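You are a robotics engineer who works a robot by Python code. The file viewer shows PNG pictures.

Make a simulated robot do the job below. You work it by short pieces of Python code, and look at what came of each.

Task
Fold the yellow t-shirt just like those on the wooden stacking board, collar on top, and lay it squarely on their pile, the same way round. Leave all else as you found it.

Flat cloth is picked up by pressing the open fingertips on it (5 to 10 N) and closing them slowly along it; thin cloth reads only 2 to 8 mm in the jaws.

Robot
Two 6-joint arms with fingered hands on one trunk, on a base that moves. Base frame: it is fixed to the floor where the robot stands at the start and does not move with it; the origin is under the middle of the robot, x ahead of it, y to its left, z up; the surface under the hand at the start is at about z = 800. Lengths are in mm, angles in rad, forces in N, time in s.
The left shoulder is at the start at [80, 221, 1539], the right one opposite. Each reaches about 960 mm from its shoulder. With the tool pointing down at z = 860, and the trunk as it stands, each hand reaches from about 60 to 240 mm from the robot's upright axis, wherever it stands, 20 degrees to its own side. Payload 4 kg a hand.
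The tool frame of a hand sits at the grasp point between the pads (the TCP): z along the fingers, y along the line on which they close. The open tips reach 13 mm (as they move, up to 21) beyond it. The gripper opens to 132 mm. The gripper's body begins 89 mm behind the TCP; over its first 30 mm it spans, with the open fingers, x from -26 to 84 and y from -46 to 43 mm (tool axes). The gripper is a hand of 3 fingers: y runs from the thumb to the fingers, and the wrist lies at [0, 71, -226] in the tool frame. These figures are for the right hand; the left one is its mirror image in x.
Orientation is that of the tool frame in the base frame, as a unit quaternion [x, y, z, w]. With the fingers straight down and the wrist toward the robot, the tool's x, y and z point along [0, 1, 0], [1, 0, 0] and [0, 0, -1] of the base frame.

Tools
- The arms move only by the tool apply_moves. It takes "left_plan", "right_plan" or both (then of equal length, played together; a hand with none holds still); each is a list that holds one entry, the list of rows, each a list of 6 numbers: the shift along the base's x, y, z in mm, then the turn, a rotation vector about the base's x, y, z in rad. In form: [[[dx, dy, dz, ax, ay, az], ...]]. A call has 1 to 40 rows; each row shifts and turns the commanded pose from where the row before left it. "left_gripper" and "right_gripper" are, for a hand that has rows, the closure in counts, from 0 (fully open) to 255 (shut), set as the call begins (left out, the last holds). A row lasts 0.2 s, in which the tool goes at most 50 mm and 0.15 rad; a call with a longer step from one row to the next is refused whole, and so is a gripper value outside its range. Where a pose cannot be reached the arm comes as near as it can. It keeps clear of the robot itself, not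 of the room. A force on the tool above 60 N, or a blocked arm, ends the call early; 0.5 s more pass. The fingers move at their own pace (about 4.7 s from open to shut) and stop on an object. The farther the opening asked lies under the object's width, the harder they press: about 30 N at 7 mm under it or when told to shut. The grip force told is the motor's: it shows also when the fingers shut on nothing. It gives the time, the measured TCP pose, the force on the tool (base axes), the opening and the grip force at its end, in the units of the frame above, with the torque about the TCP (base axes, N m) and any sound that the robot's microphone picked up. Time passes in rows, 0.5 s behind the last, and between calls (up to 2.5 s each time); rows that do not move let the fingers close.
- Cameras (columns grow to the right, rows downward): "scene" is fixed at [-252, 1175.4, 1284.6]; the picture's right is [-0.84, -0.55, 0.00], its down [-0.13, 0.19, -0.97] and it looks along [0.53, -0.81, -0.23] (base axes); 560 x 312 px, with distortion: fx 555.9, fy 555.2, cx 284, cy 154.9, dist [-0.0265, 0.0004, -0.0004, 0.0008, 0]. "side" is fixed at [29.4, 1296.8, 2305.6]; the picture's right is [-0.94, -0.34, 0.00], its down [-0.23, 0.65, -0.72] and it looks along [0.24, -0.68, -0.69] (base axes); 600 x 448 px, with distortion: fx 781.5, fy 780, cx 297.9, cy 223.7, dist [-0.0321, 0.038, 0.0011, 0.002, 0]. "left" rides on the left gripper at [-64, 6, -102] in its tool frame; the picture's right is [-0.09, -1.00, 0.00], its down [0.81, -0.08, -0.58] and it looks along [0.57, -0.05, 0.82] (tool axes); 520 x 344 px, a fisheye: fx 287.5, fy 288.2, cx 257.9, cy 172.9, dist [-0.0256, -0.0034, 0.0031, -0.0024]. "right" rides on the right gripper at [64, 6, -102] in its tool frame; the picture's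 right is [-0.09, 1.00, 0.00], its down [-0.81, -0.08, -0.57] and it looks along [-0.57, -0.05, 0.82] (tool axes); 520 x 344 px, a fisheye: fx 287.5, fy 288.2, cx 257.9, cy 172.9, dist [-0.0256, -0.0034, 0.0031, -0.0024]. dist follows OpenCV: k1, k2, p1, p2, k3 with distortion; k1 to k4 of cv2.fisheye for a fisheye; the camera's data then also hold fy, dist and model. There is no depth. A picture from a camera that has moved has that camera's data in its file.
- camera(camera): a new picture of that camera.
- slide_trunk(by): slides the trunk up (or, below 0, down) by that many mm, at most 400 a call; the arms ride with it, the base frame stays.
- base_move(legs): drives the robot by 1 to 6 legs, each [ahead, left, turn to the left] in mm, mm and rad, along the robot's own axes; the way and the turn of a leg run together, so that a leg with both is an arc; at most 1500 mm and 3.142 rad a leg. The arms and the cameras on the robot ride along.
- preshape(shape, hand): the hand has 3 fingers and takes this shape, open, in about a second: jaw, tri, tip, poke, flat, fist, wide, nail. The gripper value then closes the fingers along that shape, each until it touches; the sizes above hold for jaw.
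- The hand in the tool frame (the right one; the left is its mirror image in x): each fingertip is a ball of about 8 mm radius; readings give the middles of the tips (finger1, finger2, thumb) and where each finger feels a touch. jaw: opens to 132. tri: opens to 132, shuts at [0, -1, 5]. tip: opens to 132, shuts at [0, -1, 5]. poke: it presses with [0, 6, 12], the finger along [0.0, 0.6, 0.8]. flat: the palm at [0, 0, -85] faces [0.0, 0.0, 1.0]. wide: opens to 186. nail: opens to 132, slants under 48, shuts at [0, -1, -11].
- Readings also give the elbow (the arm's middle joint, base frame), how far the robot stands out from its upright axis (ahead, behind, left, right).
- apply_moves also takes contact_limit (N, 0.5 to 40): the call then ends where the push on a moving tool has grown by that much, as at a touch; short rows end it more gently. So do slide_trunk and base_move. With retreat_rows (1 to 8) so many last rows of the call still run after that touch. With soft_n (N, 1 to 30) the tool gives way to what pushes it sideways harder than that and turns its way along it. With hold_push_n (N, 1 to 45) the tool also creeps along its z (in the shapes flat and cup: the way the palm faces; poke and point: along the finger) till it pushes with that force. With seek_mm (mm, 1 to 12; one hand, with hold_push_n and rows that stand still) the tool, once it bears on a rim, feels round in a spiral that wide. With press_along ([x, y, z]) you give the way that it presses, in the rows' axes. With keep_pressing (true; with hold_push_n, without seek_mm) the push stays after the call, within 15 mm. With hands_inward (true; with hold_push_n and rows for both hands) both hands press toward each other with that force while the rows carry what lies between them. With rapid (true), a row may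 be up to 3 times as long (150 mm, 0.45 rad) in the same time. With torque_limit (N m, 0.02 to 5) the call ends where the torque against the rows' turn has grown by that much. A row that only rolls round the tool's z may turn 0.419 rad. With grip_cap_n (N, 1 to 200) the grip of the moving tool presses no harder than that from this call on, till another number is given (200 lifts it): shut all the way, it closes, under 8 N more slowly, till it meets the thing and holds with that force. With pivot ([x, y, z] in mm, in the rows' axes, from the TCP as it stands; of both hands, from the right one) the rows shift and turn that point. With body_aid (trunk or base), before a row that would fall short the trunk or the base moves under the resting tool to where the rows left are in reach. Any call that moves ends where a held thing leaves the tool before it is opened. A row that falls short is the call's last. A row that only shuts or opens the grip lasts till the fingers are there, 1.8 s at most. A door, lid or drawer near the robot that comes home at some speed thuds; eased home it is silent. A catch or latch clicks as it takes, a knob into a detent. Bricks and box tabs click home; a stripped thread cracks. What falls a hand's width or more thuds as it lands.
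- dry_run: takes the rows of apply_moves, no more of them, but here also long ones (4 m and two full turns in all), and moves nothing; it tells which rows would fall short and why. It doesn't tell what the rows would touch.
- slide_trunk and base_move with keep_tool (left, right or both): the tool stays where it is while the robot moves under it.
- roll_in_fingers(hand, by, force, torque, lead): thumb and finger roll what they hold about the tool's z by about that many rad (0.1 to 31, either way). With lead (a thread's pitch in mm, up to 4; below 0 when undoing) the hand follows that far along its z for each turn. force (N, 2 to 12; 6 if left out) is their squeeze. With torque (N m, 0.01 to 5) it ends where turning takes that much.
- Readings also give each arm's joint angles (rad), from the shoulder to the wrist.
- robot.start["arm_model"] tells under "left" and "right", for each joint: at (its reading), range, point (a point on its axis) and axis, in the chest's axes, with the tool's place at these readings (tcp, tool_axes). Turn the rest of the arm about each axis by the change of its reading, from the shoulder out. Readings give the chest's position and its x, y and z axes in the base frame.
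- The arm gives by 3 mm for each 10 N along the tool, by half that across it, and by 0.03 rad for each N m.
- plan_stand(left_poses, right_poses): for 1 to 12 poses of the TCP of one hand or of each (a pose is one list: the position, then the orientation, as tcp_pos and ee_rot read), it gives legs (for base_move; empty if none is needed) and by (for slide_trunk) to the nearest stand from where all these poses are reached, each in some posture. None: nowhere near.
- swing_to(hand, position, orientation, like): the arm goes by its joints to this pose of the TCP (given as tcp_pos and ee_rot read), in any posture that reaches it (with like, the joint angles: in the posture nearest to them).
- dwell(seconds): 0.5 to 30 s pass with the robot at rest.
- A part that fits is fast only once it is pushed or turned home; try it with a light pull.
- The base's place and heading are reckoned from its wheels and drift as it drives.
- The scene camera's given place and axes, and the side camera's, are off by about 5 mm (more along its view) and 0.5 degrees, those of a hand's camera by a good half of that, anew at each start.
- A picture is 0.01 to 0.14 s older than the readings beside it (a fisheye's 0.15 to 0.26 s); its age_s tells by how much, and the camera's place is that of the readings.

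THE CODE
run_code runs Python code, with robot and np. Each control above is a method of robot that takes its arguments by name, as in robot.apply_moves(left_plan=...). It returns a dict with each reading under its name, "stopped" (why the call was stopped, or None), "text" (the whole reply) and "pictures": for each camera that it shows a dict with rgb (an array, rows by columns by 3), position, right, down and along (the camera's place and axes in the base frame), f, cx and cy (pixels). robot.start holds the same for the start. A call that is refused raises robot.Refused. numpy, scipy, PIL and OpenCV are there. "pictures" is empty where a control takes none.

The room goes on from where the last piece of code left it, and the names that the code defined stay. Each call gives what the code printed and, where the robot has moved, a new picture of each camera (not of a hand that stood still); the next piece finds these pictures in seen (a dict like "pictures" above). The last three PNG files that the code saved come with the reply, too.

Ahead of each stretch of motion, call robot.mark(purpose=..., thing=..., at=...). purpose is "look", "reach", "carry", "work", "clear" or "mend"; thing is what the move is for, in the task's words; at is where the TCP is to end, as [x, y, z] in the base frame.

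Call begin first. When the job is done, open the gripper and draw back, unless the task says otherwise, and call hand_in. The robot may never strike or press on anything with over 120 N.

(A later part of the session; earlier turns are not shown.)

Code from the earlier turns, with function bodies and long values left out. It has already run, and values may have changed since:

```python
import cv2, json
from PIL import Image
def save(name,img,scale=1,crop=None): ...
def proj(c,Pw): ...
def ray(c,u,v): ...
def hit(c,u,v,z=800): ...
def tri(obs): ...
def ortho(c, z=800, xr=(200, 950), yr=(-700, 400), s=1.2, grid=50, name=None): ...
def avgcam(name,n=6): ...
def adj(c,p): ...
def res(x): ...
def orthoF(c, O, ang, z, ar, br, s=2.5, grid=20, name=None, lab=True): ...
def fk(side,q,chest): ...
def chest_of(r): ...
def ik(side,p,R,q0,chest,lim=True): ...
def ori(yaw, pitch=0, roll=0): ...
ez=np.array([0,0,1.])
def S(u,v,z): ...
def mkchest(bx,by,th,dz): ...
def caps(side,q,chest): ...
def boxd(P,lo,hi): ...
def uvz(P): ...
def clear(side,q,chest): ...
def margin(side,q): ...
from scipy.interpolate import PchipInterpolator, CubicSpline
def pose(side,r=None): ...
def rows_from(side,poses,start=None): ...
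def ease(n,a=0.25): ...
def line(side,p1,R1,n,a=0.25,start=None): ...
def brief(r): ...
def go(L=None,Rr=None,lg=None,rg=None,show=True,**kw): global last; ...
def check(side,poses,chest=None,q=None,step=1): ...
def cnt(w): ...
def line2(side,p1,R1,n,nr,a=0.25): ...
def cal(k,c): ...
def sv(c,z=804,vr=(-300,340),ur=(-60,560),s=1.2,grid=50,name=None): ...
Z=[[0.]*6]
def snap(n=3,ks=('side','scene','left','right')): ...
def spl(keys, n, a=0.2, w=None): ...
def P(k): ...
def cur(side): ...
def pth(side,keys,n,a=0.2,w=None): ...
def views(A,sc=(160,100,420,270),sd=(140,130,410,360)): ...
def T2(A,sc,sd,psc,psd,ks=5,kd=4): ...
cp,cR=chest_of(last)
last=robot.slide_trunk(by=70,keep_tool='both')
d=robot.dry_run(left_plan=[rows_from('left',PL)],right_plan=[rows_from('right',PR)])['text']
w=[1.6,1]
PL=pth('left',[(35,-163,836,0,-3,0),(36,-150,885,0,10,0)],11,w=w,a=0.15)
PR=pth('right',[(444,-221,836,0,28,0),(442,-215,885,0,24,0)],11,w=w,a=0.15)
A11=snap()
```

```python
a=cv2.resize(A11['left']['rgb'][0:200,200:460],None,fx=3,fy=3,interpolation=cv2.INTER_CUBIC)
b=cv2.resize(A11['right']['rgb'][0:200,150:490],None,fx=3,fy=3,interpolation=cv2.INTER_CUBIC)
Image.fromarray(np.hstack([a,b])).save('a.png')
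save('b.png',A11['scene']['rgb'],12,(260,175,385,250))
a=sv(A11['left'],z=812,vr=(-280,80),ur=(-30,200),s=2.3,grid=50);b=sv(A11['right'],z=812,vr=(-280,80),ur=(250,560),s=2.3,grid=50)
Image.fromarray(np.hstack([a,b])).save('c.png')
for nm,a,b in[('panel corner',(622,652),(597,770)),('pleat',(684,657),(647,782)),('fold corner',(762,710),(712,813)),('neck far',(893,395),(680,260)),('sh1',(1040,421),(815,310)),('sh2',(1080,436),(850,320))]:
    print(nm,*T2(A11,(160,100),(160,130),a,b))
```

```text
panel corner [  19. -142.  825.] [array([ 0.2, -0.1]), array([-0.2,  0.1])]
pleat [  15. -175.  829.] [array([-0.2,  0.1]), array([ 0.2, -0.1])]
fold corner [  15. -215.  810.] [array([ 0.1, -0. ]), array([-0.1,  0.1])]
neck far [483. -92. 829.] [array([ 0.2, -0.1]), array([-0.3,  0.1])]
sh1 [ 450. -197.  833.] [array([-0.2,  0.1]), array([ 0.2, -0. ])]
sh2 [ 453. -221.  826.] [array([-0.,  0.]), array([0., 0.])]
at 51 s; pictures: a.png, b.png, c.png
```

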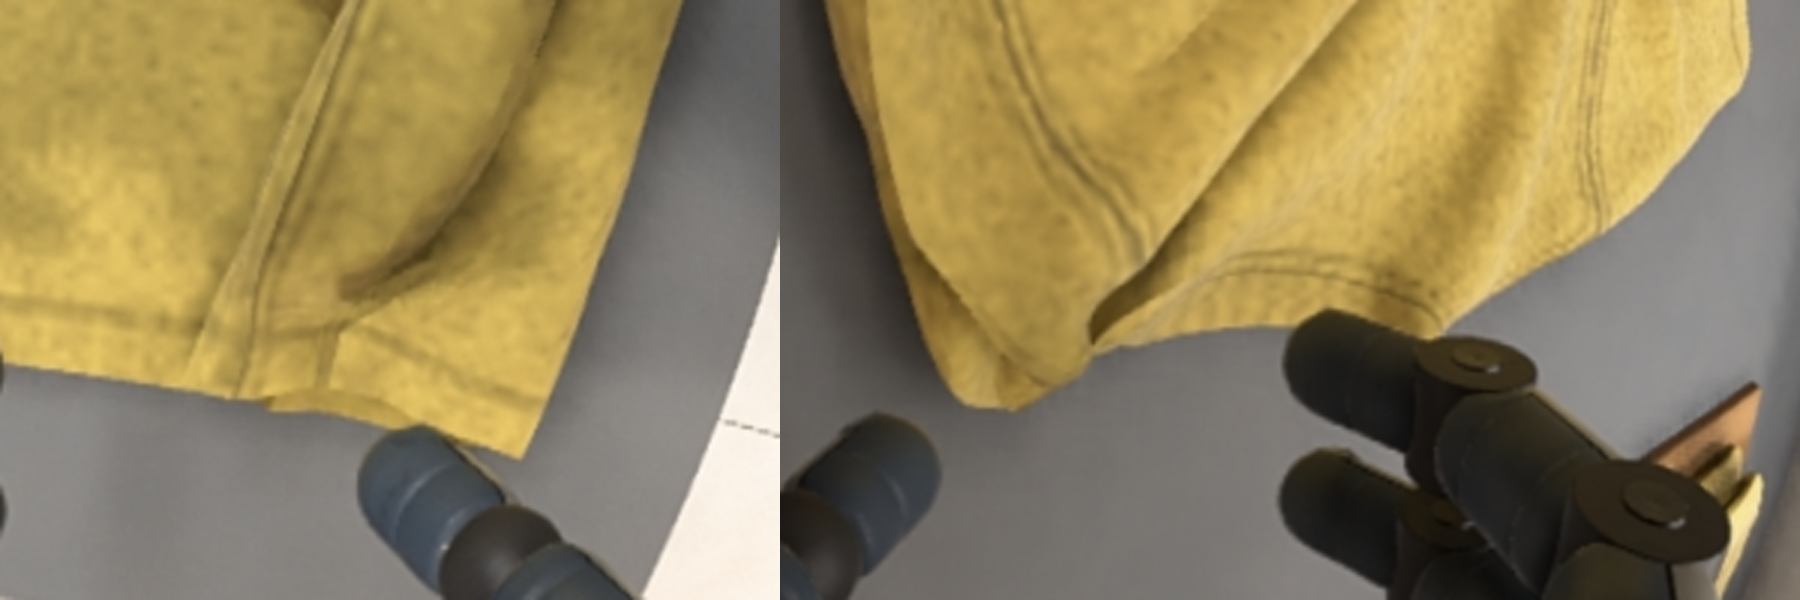

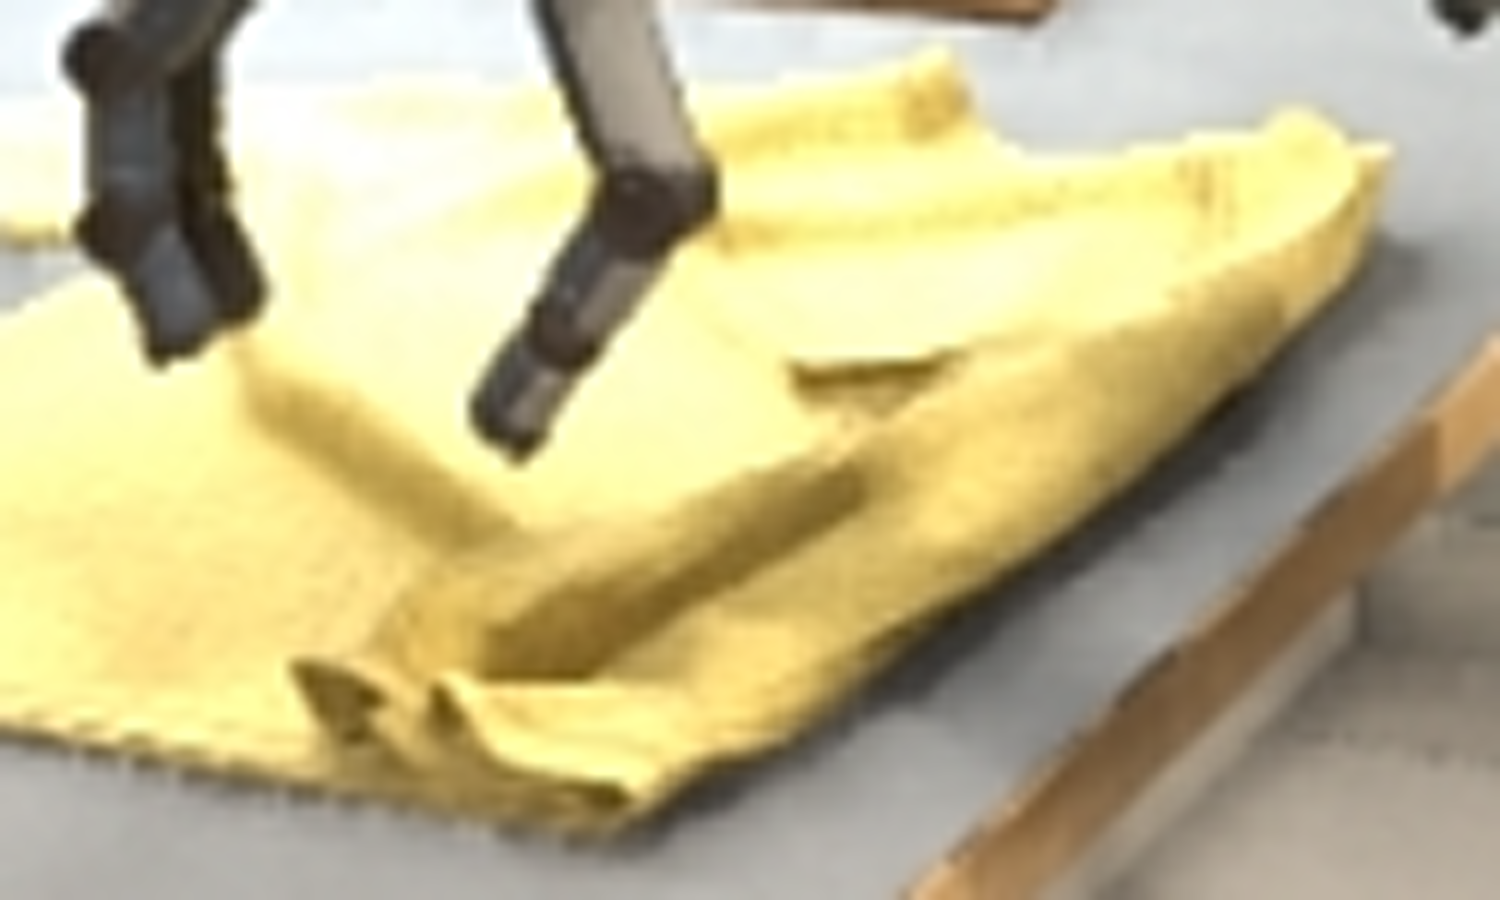

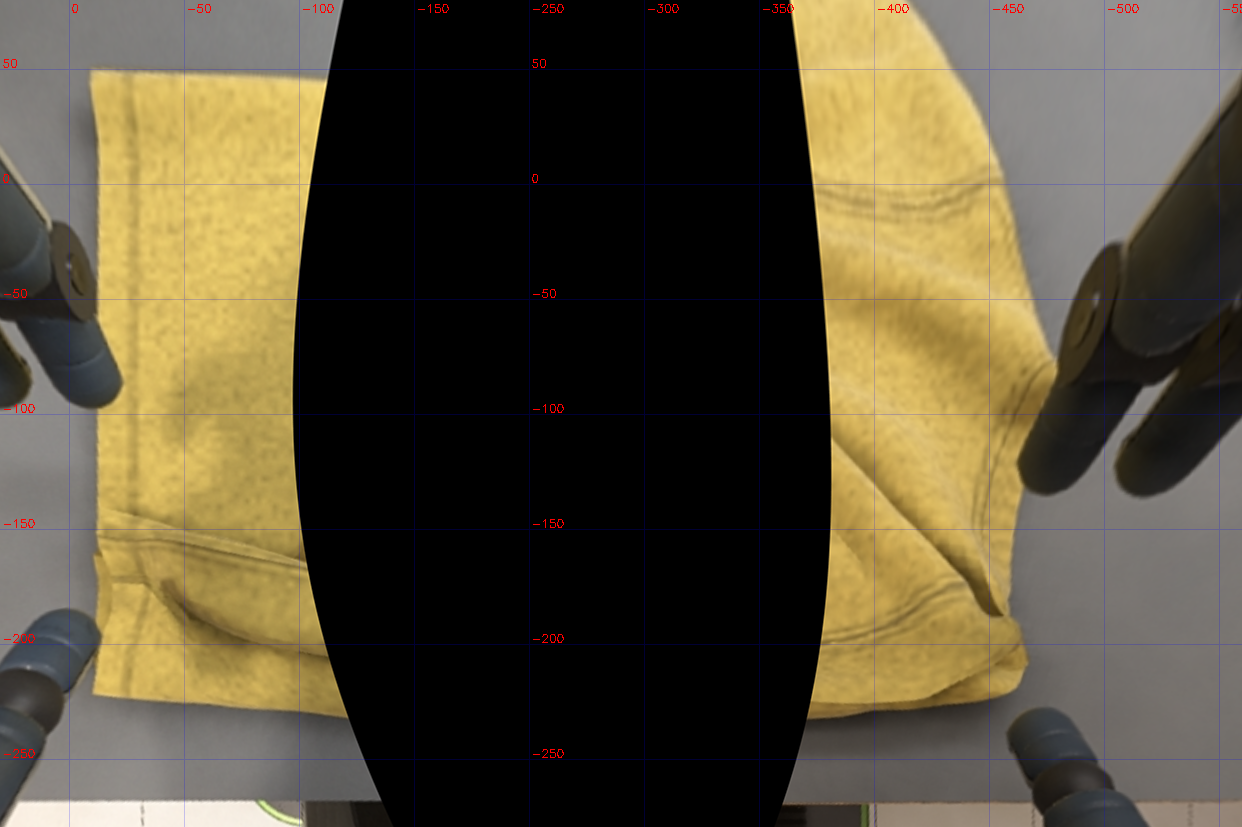

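```python
cp,cR=chest_of(last)
for dz in(0,-15,-25,-35):
    ch=(cp+ez*dz,cR)
    for side,k in[('left',(38,29,826,0,0,0)),('left',(38,29,813,0,0,0)),('right',(396,100,826,-50,0,0)),('right',(396,100,813,-50,0,0)),('right',(396,-150,835,50,25,0)),('right',(396,-150,835,30,30,0)),('right',(396,-150,835,0,35,0))]:
        q,e=ik(side,*P(k),last[side+'_joint angles'],ch,lim=False);print(dz,side,k,q.round(2),round(e,1))
```

```text
0 left (38, 29, 826, 0, 0, 0) [-0.08  0.31  0.    0.8   0.05 -1.82  0.07] 0.0
0 left (38, 29, 813, 0, 0, 0) [-0.08  0.35  0.    0.7   0.05 -1.75  0.07] 0.0
0 right (396, 100, 826, -50, 0, 0) [ 0.01  0.57  0.    0.36  0.52 -1.45  0.67] 0.0
0 right (396, 100, 813, -50, 0, 0) [ 0.01  0.63  0.    0.21  0.52 -1.35  0.61] 5.4
0 right (396, -150, 835, 50, 25, 0) [-0.16 -0.46  0.    1.66 -0.17 -1.41 -0.67] 0.0
0 right (396, -150, 835, 30, 30, 0) [-0.17 -0.51  0.    1.68 -0.06 -1.33 -0.34] 0.0
0 right (396, -150, 835, 0, 35, 0) [-0.4  -0.55  0.    1.68  0.04 -1.21  0.39] 0.0
-15 left (38, 29, 826, 0, 0, 0) [-0.08  0.28  0.    0.91  0.05 -1.88  0.07] 0.0
-15 left (38, 29, 813, 0, 0, 0) [-0.08  0.31  0.    0.82  0.05 -1.83  0.07] 0.0
-15 right (396, 100, 826, -50, 0, 0) [ 0.01  0.47  0.    0.59  0.51 -1.57  0.73] 0.0
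-15 right (396, 100, 813, -50, 0, 0) [ 0.01  0.55  0.    0.41  0.51 -1.47  0.68] 0.0
-15 right (396, -150, 835, 50, 25, 0) [-0.16 -0.48  0.    1.72 -0.17 -1.45 -0.68] 0.0
-15 right (396, -150, 835, 30, 30, 0) [-0.17 -0.53  0.    1.74 -0.06 -1.37 -0.34] 0.0
-15 right (396, -150, 835, 0, 35, 0) [-0.4  -0.57  0.    1.74  0.04 -1.25  0.39] 0.0
-25 left (38, 29, 826, 0, 0, 0) [-0.08  0.26  0.    0.96  0.05 -1.92  0.08] 0.0
-25 left (38, 29, 813, 0, 0, 0) [-0.08  0.28  0.    0.89  0.05 -1.87  0.07] 0.0
-25 right (396, 100, 826, -50, 0, 0) [ 0.01  0.44  0.    0.69  0.51 -1.62  0.76] 0.0
-25 right (396, 100, 813, -50, 0, 0) [ 0.01  0.49  0.    0.56  0.51 -1.55  0.72] 0.0
-25 right (396, -150, 835, 50, 25, 0) [-0.15 -0.49  0.    1.76 -0.17 -1.47 -0.68] 0.0
-25 right (396, -150, 835, 30, 30, 0) [-0.17 -0.55  0.    1.78 -0.06 -1.4  -0.34] 0.0
-25 right (396, -150, 835, 0, 35, 0) [-0.4  -0.58  0.    1.78  0.04 -1.28  0.39] 0.0
-35 left (38, 29, 826, 0, 0, 0) [-0.08  0.24  0.    1.02  0.05 -1.96  0.08] 0.0
-35 left (38, 29, 813, 0, 0, 0) [-0.08  0.26  0.    0.95  0.05 -1.91  0.07] 0.0
-35 right (396, 100, 826, -50, 0, 0) [ 0.01  0.41  0.    0.77  0.51 -1.66  0.79] 0.0
-35 right (396, 100, 813, -50, 0, 0) [ 0.01  0.45  0.    0.66  0.51 -1.61  0.75] 0.0
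-35 right (396, -150, 835, 50, 25, 0) [-0.15 -0.5   0.    1.8  -0.17 -1.5  -0.69] 0.0
-35 right (396, -150, 835, 30, 30, 0) [-0.17 -0.56  0.    1.81 -0.06 -1.43 -0.34] 0.0
-35 right (396, -150, 835, 0, 35, 0) [-0.4  -0.6   0.    1.81  0.04 -1.3   0.39] 0.0
at 51 s; pictures: none, as the robot has not moved
```

```python
robot.mark(purpose='reach',thing='yellow t-shirt: far hem corner and far sleeve',at=[float(x) for x in S(396,100,814)])
w=[1.3,1,0.5]
PL=pth('left',[(37,-50,878,0,9,0),(38,14,862,0,3,0),(38,29,850,0,0,0)],13,w=w)
PR=pth('right',[(420,-45,882,-24,12,0),(400,75,864,-46,3,0),(396,100,850,-50,0,0)],13,w=w)
check('left',PL);check('right',PR)
d=robot.dry_run(left_plan=[rows_from('left',PL)],right_plan=[rows_from('right',PR)])['text'];print(d[:200])
if d.startswith('every'):
    r=go(PL,PR,cnt(46),cnt(46))
    A12=snap()
    def marktips(im,side,vr,ur,s):
        p,R=pose(side)
        for t in last[side+'_fingertips']:
            q=uvz(p+R@np.array(t));cv2.circle(im,(int((q[0]-ur[0])*s),int((vr[1]-q[1])*s)),int(8*s),(255,0,0),1)
        return im
    a=marktips(sv(A12['left'],z=806,vr=(-100,120),ur=(-40,140),s=3.5,grid=20),'left',(-100,120),(-40,140),3.5)
    b=marktips(sv(A12['right'],z=806,vr=(-30,190),ur=(300,500),s=3.5,grid=20),'right',(-30,190),(300,500),3.5)
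    Image.fromarray(np.hstack([a,b])).save('a.png')
    sv(A12['side'],z=805,vr=(-300,220),s=1.9,name='b.png')
```

```text
left margin 0.04 j4 row8 clear 178 row12 err 0.0 row8
right margin 0.14 j4 row6 clear 68 row8 err 0.0 row4
every row is in reach
left fingertips at the last pose, as now bent (base frame): [[616.0, 145.0, 845.0], [613.0, 169.0, 845.0], [547.0, 150.0, 846.0]]
right fingertips at the last pose, as now bent (
t 54.8 stopped None base [156.8, -77.6, 0.099] trunk [-832.0, 8.0]
  left [582.5 154.1 849.3] uvz [ 37.6  29.2 849.3] z [ 0.  0. -1.] y [0.99 0.1  0.  ] F [-0.3, 0.2, 0.3] w 45.1 gf 0.1 q [-0.077, 0.234, 0.0, 1.007, 0.049, -1.93, 0.08]
  right [ 689.8 -195.5  849.1] uvz [396.1 101.3 849.1] z [-0. -0. -1.] y [ 0.72 -0.7  -0.  ] F [0.1, 0.4, 0.9] w 44.4 gf 0.1 q [0.007, 0.415, 0.0, 0.73, 0.511, -1.637, 0.768]
  | left joints allow a turn about the tool's z of: [3.142, -2.967]
  | right joints allow a turn about the tool's z of: [2.094, -4.014]
at 55 s; pictures: scene, right, left, side, a.png, b.png
```

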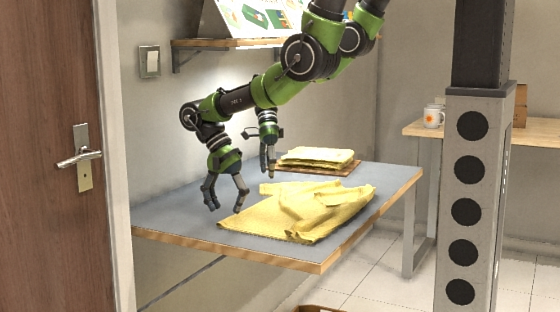

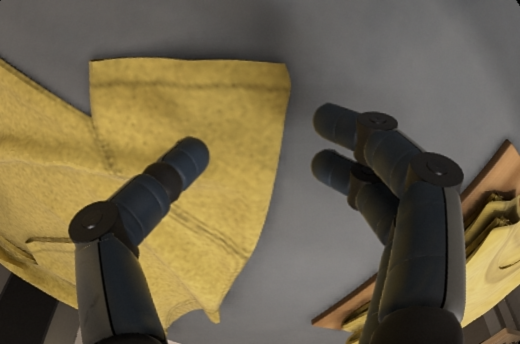

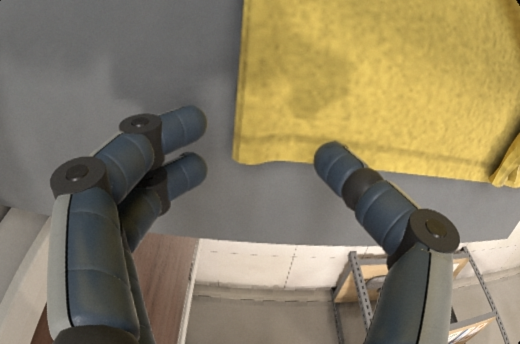

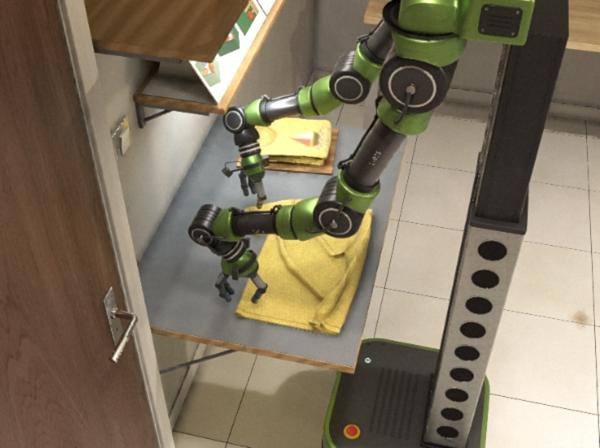

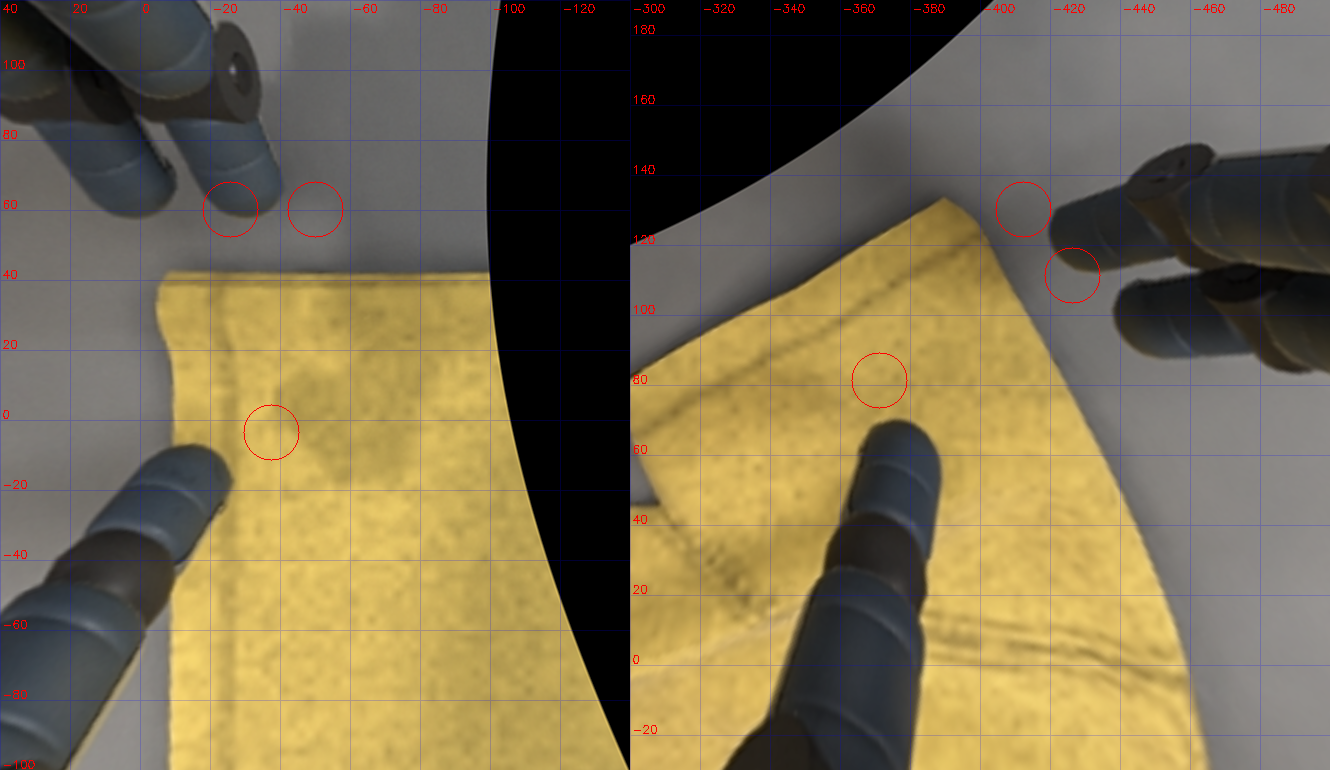

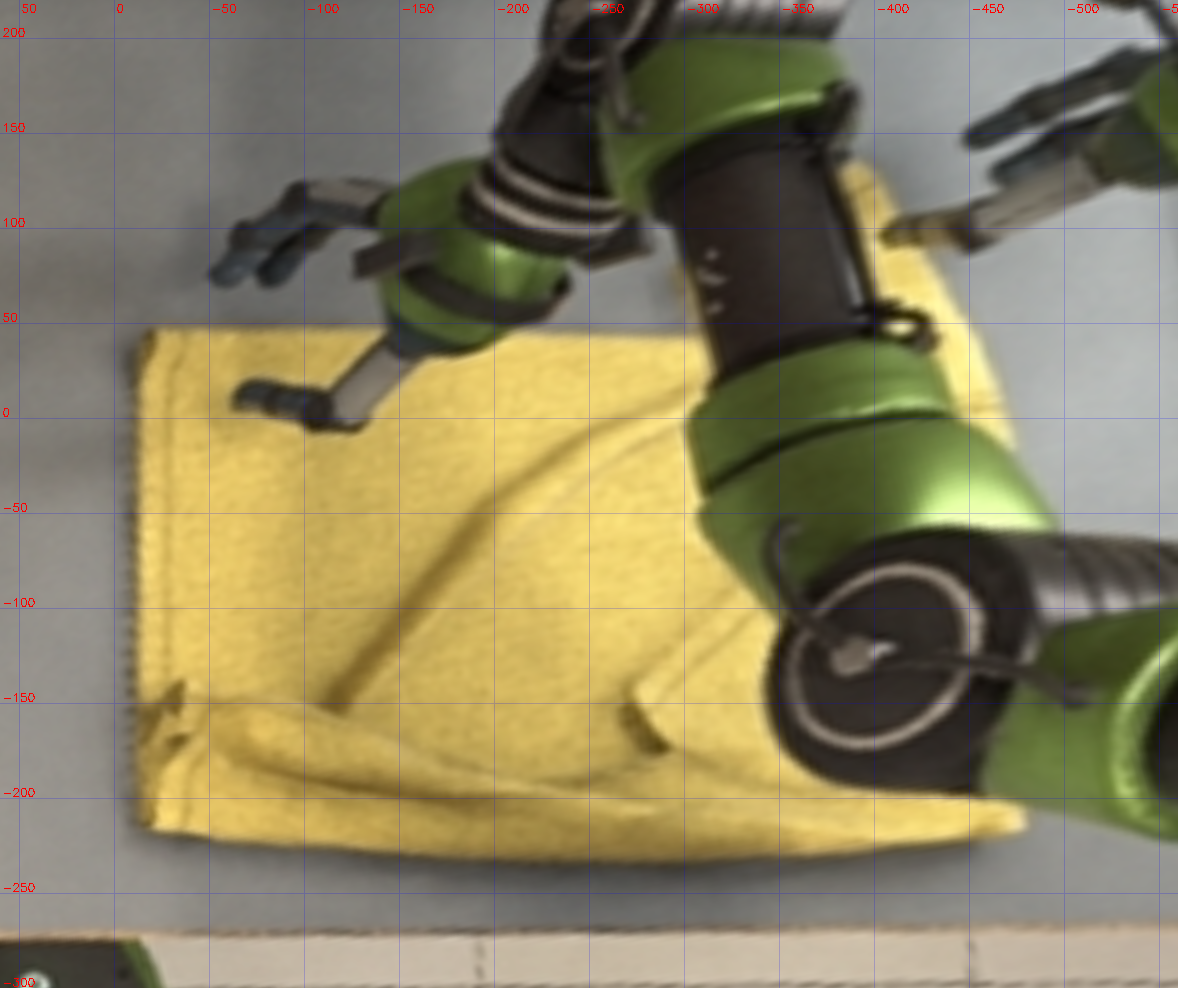

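```python
last=robot.slide_trunk(by=-22)
PL=pth('left',[(35,25,817,0,0,0)],3,a=0);PR=pth('right',[(397,94,817,-52,0,0)],3,a=0)
r=go(PL,PR,show=False)
r=go(Z*4,Z*4,hold_push_n=6)
r=go(Z*9,Z*9,255,255,hold_push_n=6)
print(r['left_fingertips'],r['right_fingertips'])
A13=snap()
def hands(A,name='a.png'):
    a=cv2.resize(A['left']['rgb'][0:280,110:430],None,fx=2.3,fy=2.3,interpolation=cv2.INTER_CUBIC)
    b=cv2.resize(A['right']['rgb'][0:280,90:410],None,fx=2.3,fy=2.3,interpolation=cv2.INTER_CUBIC)
    Image.fromarray(np.hstack([a,b])).save(name)
hands(A13);views(A13,sc=(160,100,440,280),sd=(160,130,440,380))
```

```text
t 58.1 stopped None base [156.8, -77.6, 0.099] trunk [-810.0, 30.0]
  left [578.6 155.7 815.1] uvz [ 35.6  25.5 815.1] z [-0. -0. -1.] y [ 1.   0.1 -0. ] F [-0.8, 2.2, 6.2] w 45.6 gf 0.1 q [-0.07, 0.251, 0.0, 0.941, 0.047, -1.89, 0.066]
  right [ 682.8 -197.   815. ] uvz [396.9  94.1 815. ] z [-0.  0. -1.] y [ 0.69 -0.72 -0.01] F [-0.8, -0.9, 6.8] w 45.6 gf 0.1 q [0.016, 0.414, 0.0, 0.691, 0.531, -1.588, 0.771]
  | left_touch: [-, [13.3, 31.0, 15.0], -]
  | right_touch: [-, [-10.7, 30.2, 14.7], -]
  | left joints allow a turn about the tool's z of: [3.142, -2.967]
  | right joints allow a turn about the tool's z of: [1.92, -1.396]
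t 62.9 stopped None base [156.8, -77.6, 0.099] trunk [-810.0, 30.0]
  left [578.7 155.8 812.2] uvz [ 35.5  25.6 812.2] z [ 0. -0. -1.] y [ 0.99  0.1  -0.  ] F [0.0, -0.6, 6.6] w 9.1 gf 29.8 q [-0.068, 0.253, 0.0, 0.929, 0.049, -1.876, 0.065]
  right [ 682.5 -196.4  813. ] uvz [396.3  93.9 813. ] z [-0.    0.01 -1.  ] y [ 0.69 -0.73 -0.01] F [-1.1, 2.7, 5.8] w 7.7 gf 30.0 q [0.014, 0.417, 0.0, 0.677, 0.532, -1.578, 0.768]
  | left joints allow a turn about the tool's z of: [3.142, -2.967]
  | right joints allow a turn about the tool's z of: [1.92, -0.698]
[[-12.0, -6.4, 1.5], [12.1, -6.7, 2.2], [-0.1, -18.3, 0.9]] [[13.2, -4.0, 1.8], [-11.3, -4.3, 2.0], [0.0, -17.2, 0.8]]
at 63 s; pictures: scene, right, left, side, a.png, b.png, c.png
```

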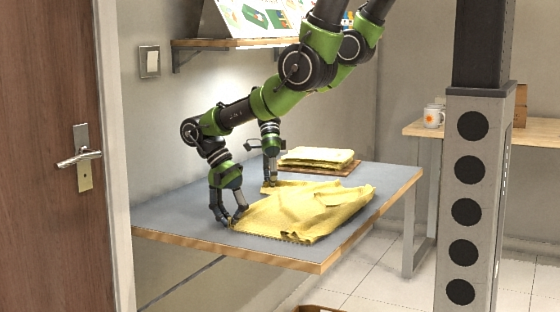

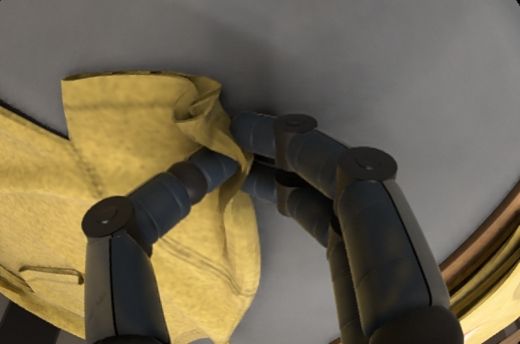

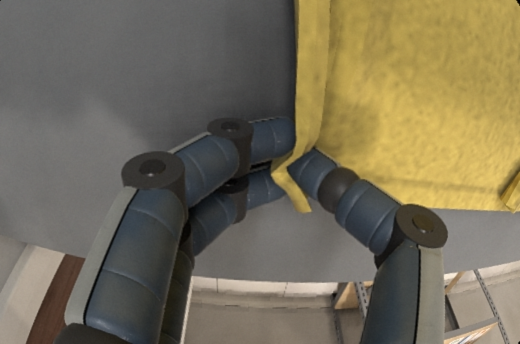

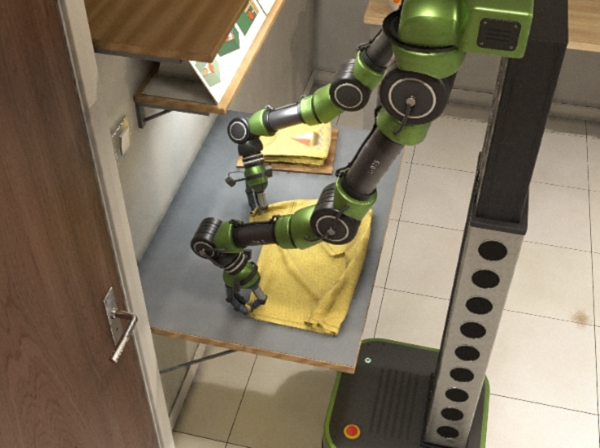

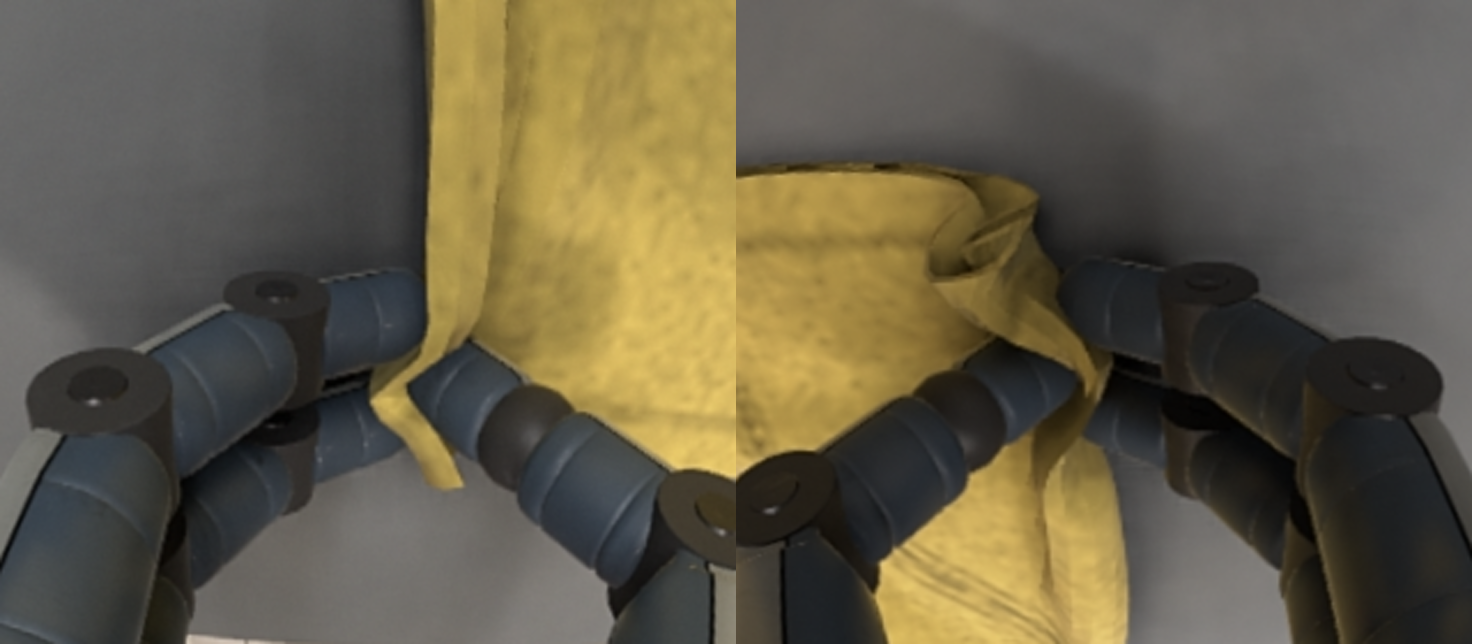

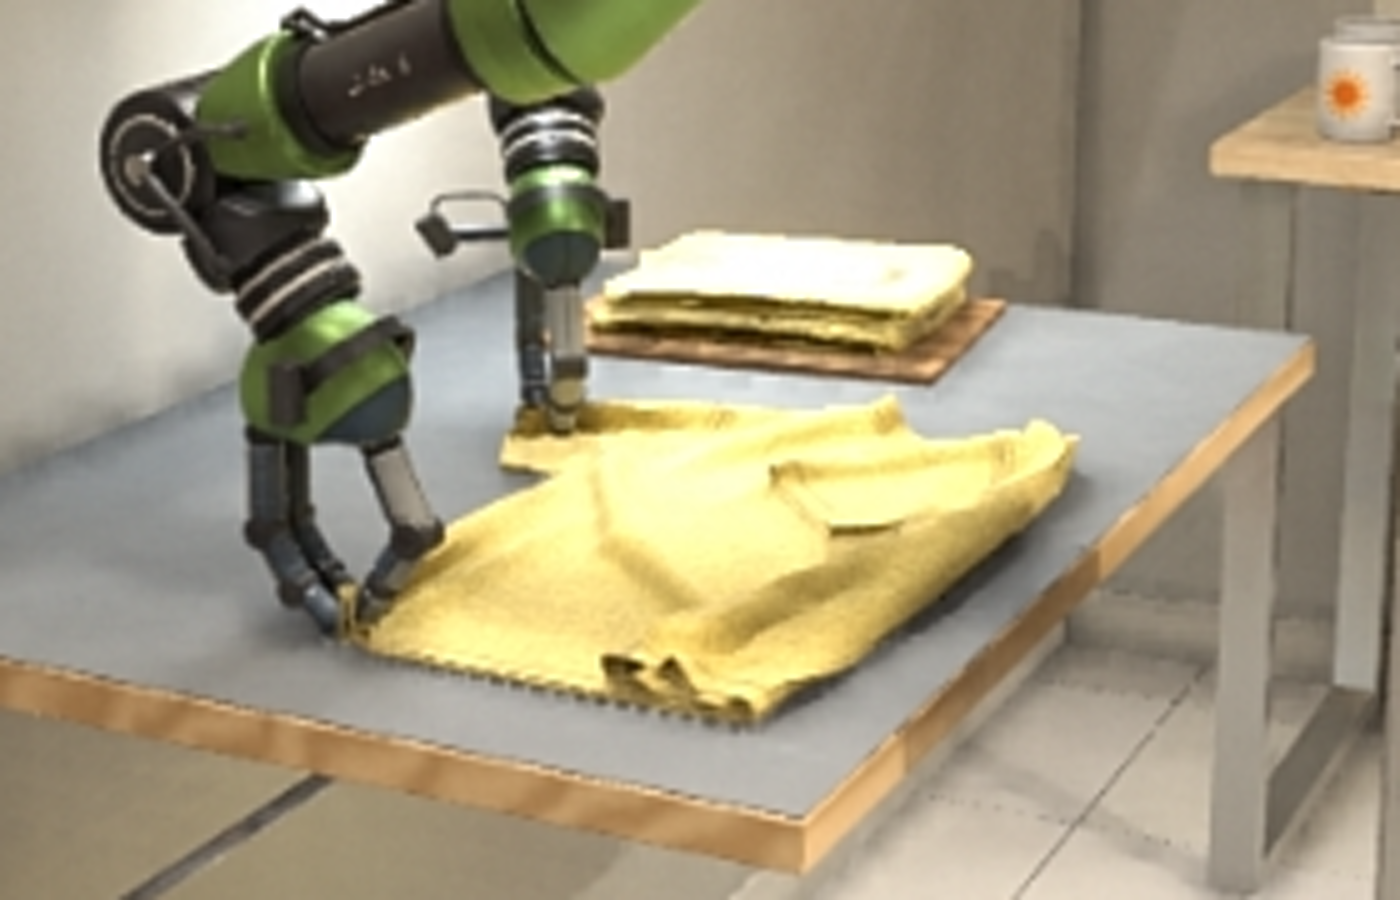

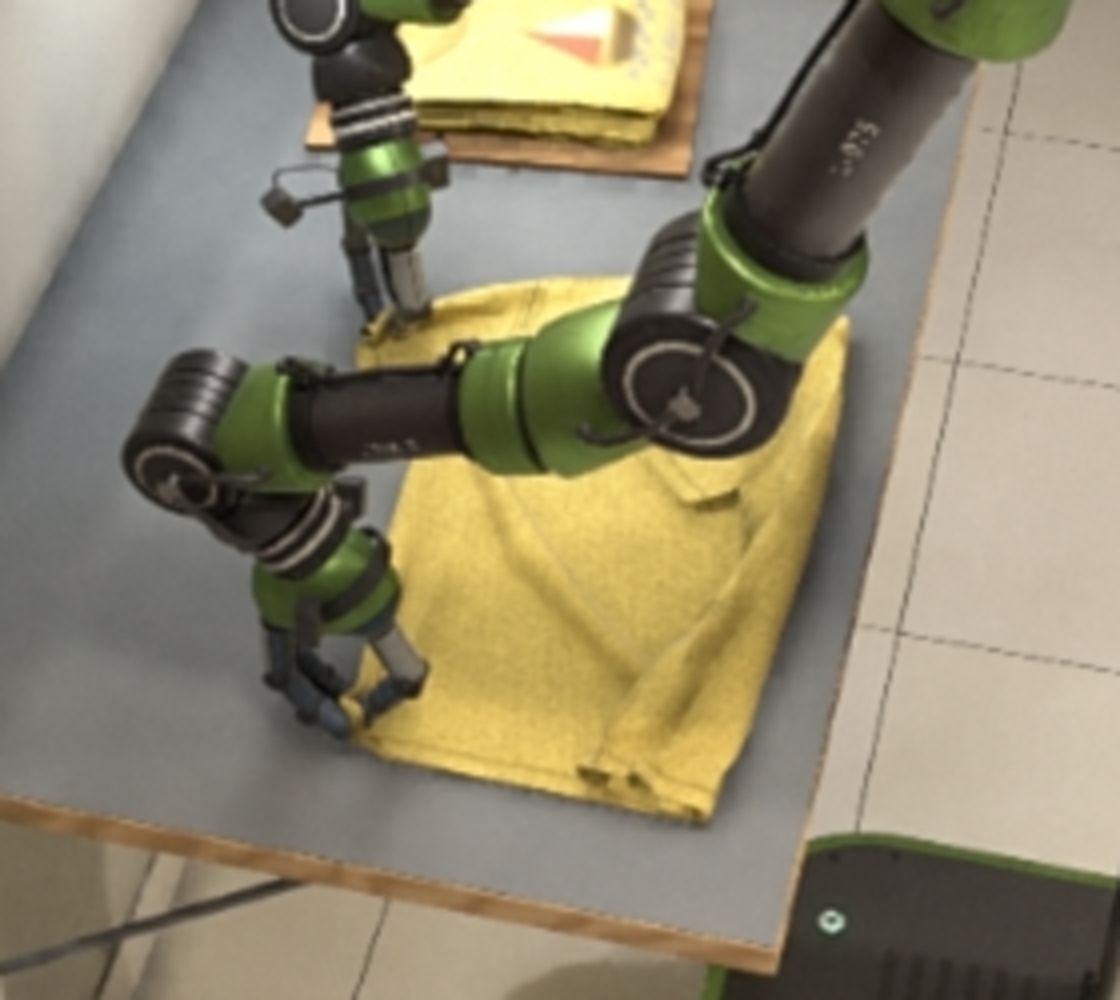

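```python
def pinch_off(side):
    f=np.array(last[side+'_fingertips']);return (0.25*(f[0]+f[1])+0.5*f[2])*[0,1,1]
def pinch_uvz(side):
    p,R=pose(side);return uvz(p+R@pinch_off(side))
def PP(k,off):
    p,R=P(k);return (p-R@off,R)
oL,oR=pinch_off('left'),pinch_off('right');sL,sR=pinch_uvz('left'),pinch_uvz('right');print(oL,oR,sL,sR)
n=22;ss=ease(n,0.2)
def arc(s0,e,h,s):
    th=np.pi*s;c=(1-np.cos(th))/2
    return np.r_[s0[0]+(e[0]-s0[0])*c,s0[1]+(e[1]-s0[1])*c,s0[2]+(e[2]-s0[2])*c+h*np.sin(th)]
fy=PchipInterpolator([0,.2,.5,.8,1],[-52,-42,-5,30,40]);fp=PchipInterpolator([0,.25,.5,.8,1],[0,20,36,32,26]);fr=PchipInterpolator([0,.25,.5,.75,1],[0,16,26,16,0])
fpl=PchipInterpolator([0,.3,.6,1],[0,16,30,36])
PL=[PP(np.r_[arc(sL,(33,-75,826),42,s),0,fpl(s),0],oL) for s in ss]
PR=[PP(np.r_[arc(sR,(389,-147,840),100,s),fy(s),fp(s),fr(s)],oR) for s in ss]
check('left',PL);check('right',PR)
print([round(float(np.linalg.norm(a[0]+a[1]@oL-b[0]-b[1]@oR))) for a,b in zip(PL,PR)])
print(np.abs([np.linalg.norm(x[3:]) for x in rows_from('right',PR)]).round(2))
d=robot.dry_run(left_plan=[rows_from('left',PL)],right_plan=[rows_from('right',PR)])['text'];print(d[:200])
```

```text
[ -0.    -12.425   1.375] [  0.    -10.675   1.35 ] [ 35.55193489  13.17377123 810.82679566] [387.83338362  87.36953068 811.72938321]
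left margin 0.13 j4 row3 clear 183 row0 err 0.0 row18
right margin 0.26 j4 row13 clear 80 row4 err 0.0 row10
[360, 360, 360, 360, 360, 360, 359, 359, 359, 360, 360, 361, 361, 362, 363, 363, 364, 364, 364, 364, 364, 363]
[0.02 0.04 0.07 0.09 0.11 0.11 0.12 0.14 0.14 0.13 0.12 0.13 0.14 0.14
 0.13 0.11 0.09 0.09 0.07 0.05 0.03 0.01]
every row is in reach
left fingertips at the last pose, as now bent (base frame): [[484.0, 137.0, 828.0], [483.0, 161.0, 827.0], [474.0, 148.0, 821.0]]
right fingertips at the last pose, as now bent (
at 63 s; pictures: scene, side
```

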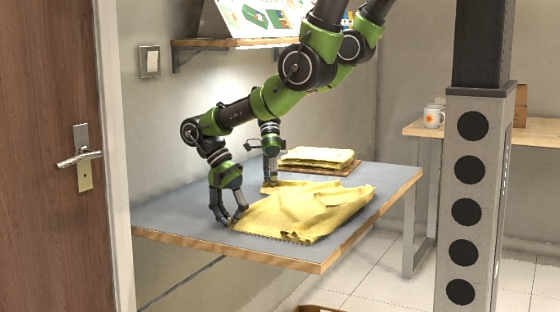

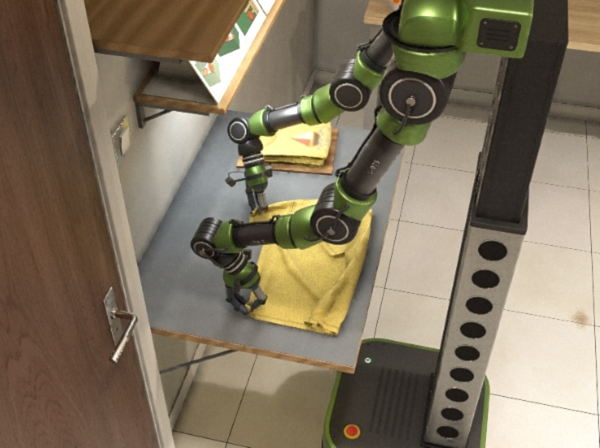

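```python
robot.mark(purpose='work',thing='yellow t-shirt: fold the second side and sleeve in',at=[float(x) for x in PR[-1][0]])
r=go(PL,PR)
A14=snap();views(A14,sc=(160,100,440,280),sd=(160,130,440,380))
sv(A14['side'],z=808,vr=(-300,120),s=2.2,name='a.png')
```

```text
t 68.6 stopped None base [156.8, -77.6, 0.099] trunk [-810.0, 30.0]
  left [486.9 149.1 832.7] uvz [ 33.1 -66.4 832.7] z [ 0.58  0.06 -0.81] y [0.81 0.08 0.58] F [0.6, -1.9, 0.1] w 9.1 gf 30.0 q [-0.143, -0.412, 0.0, 1.672, 0.01, -1.335, 0.14]
  right [ 448.5 -206.8  843.6] uvz [ 383.4 -140.   843.6] z [ 0.31  0.32 -0.9 ] y [0.62 0.64 0.45] F [-0.7, -0.4, 2.2] w 7.4 gf 30.2 q [-0.236, -0.497, 0.0, 1.785, -0.108, -1.497, -0.443]
  | left joints allow a turn about the tool's z of: [3.142, -1.396]
  | right joints allow a turn about the tool's z of: [1.396, -2.094]
at 69 s; pictures: scene, right, left, side, b.png, c.png, a.png
```

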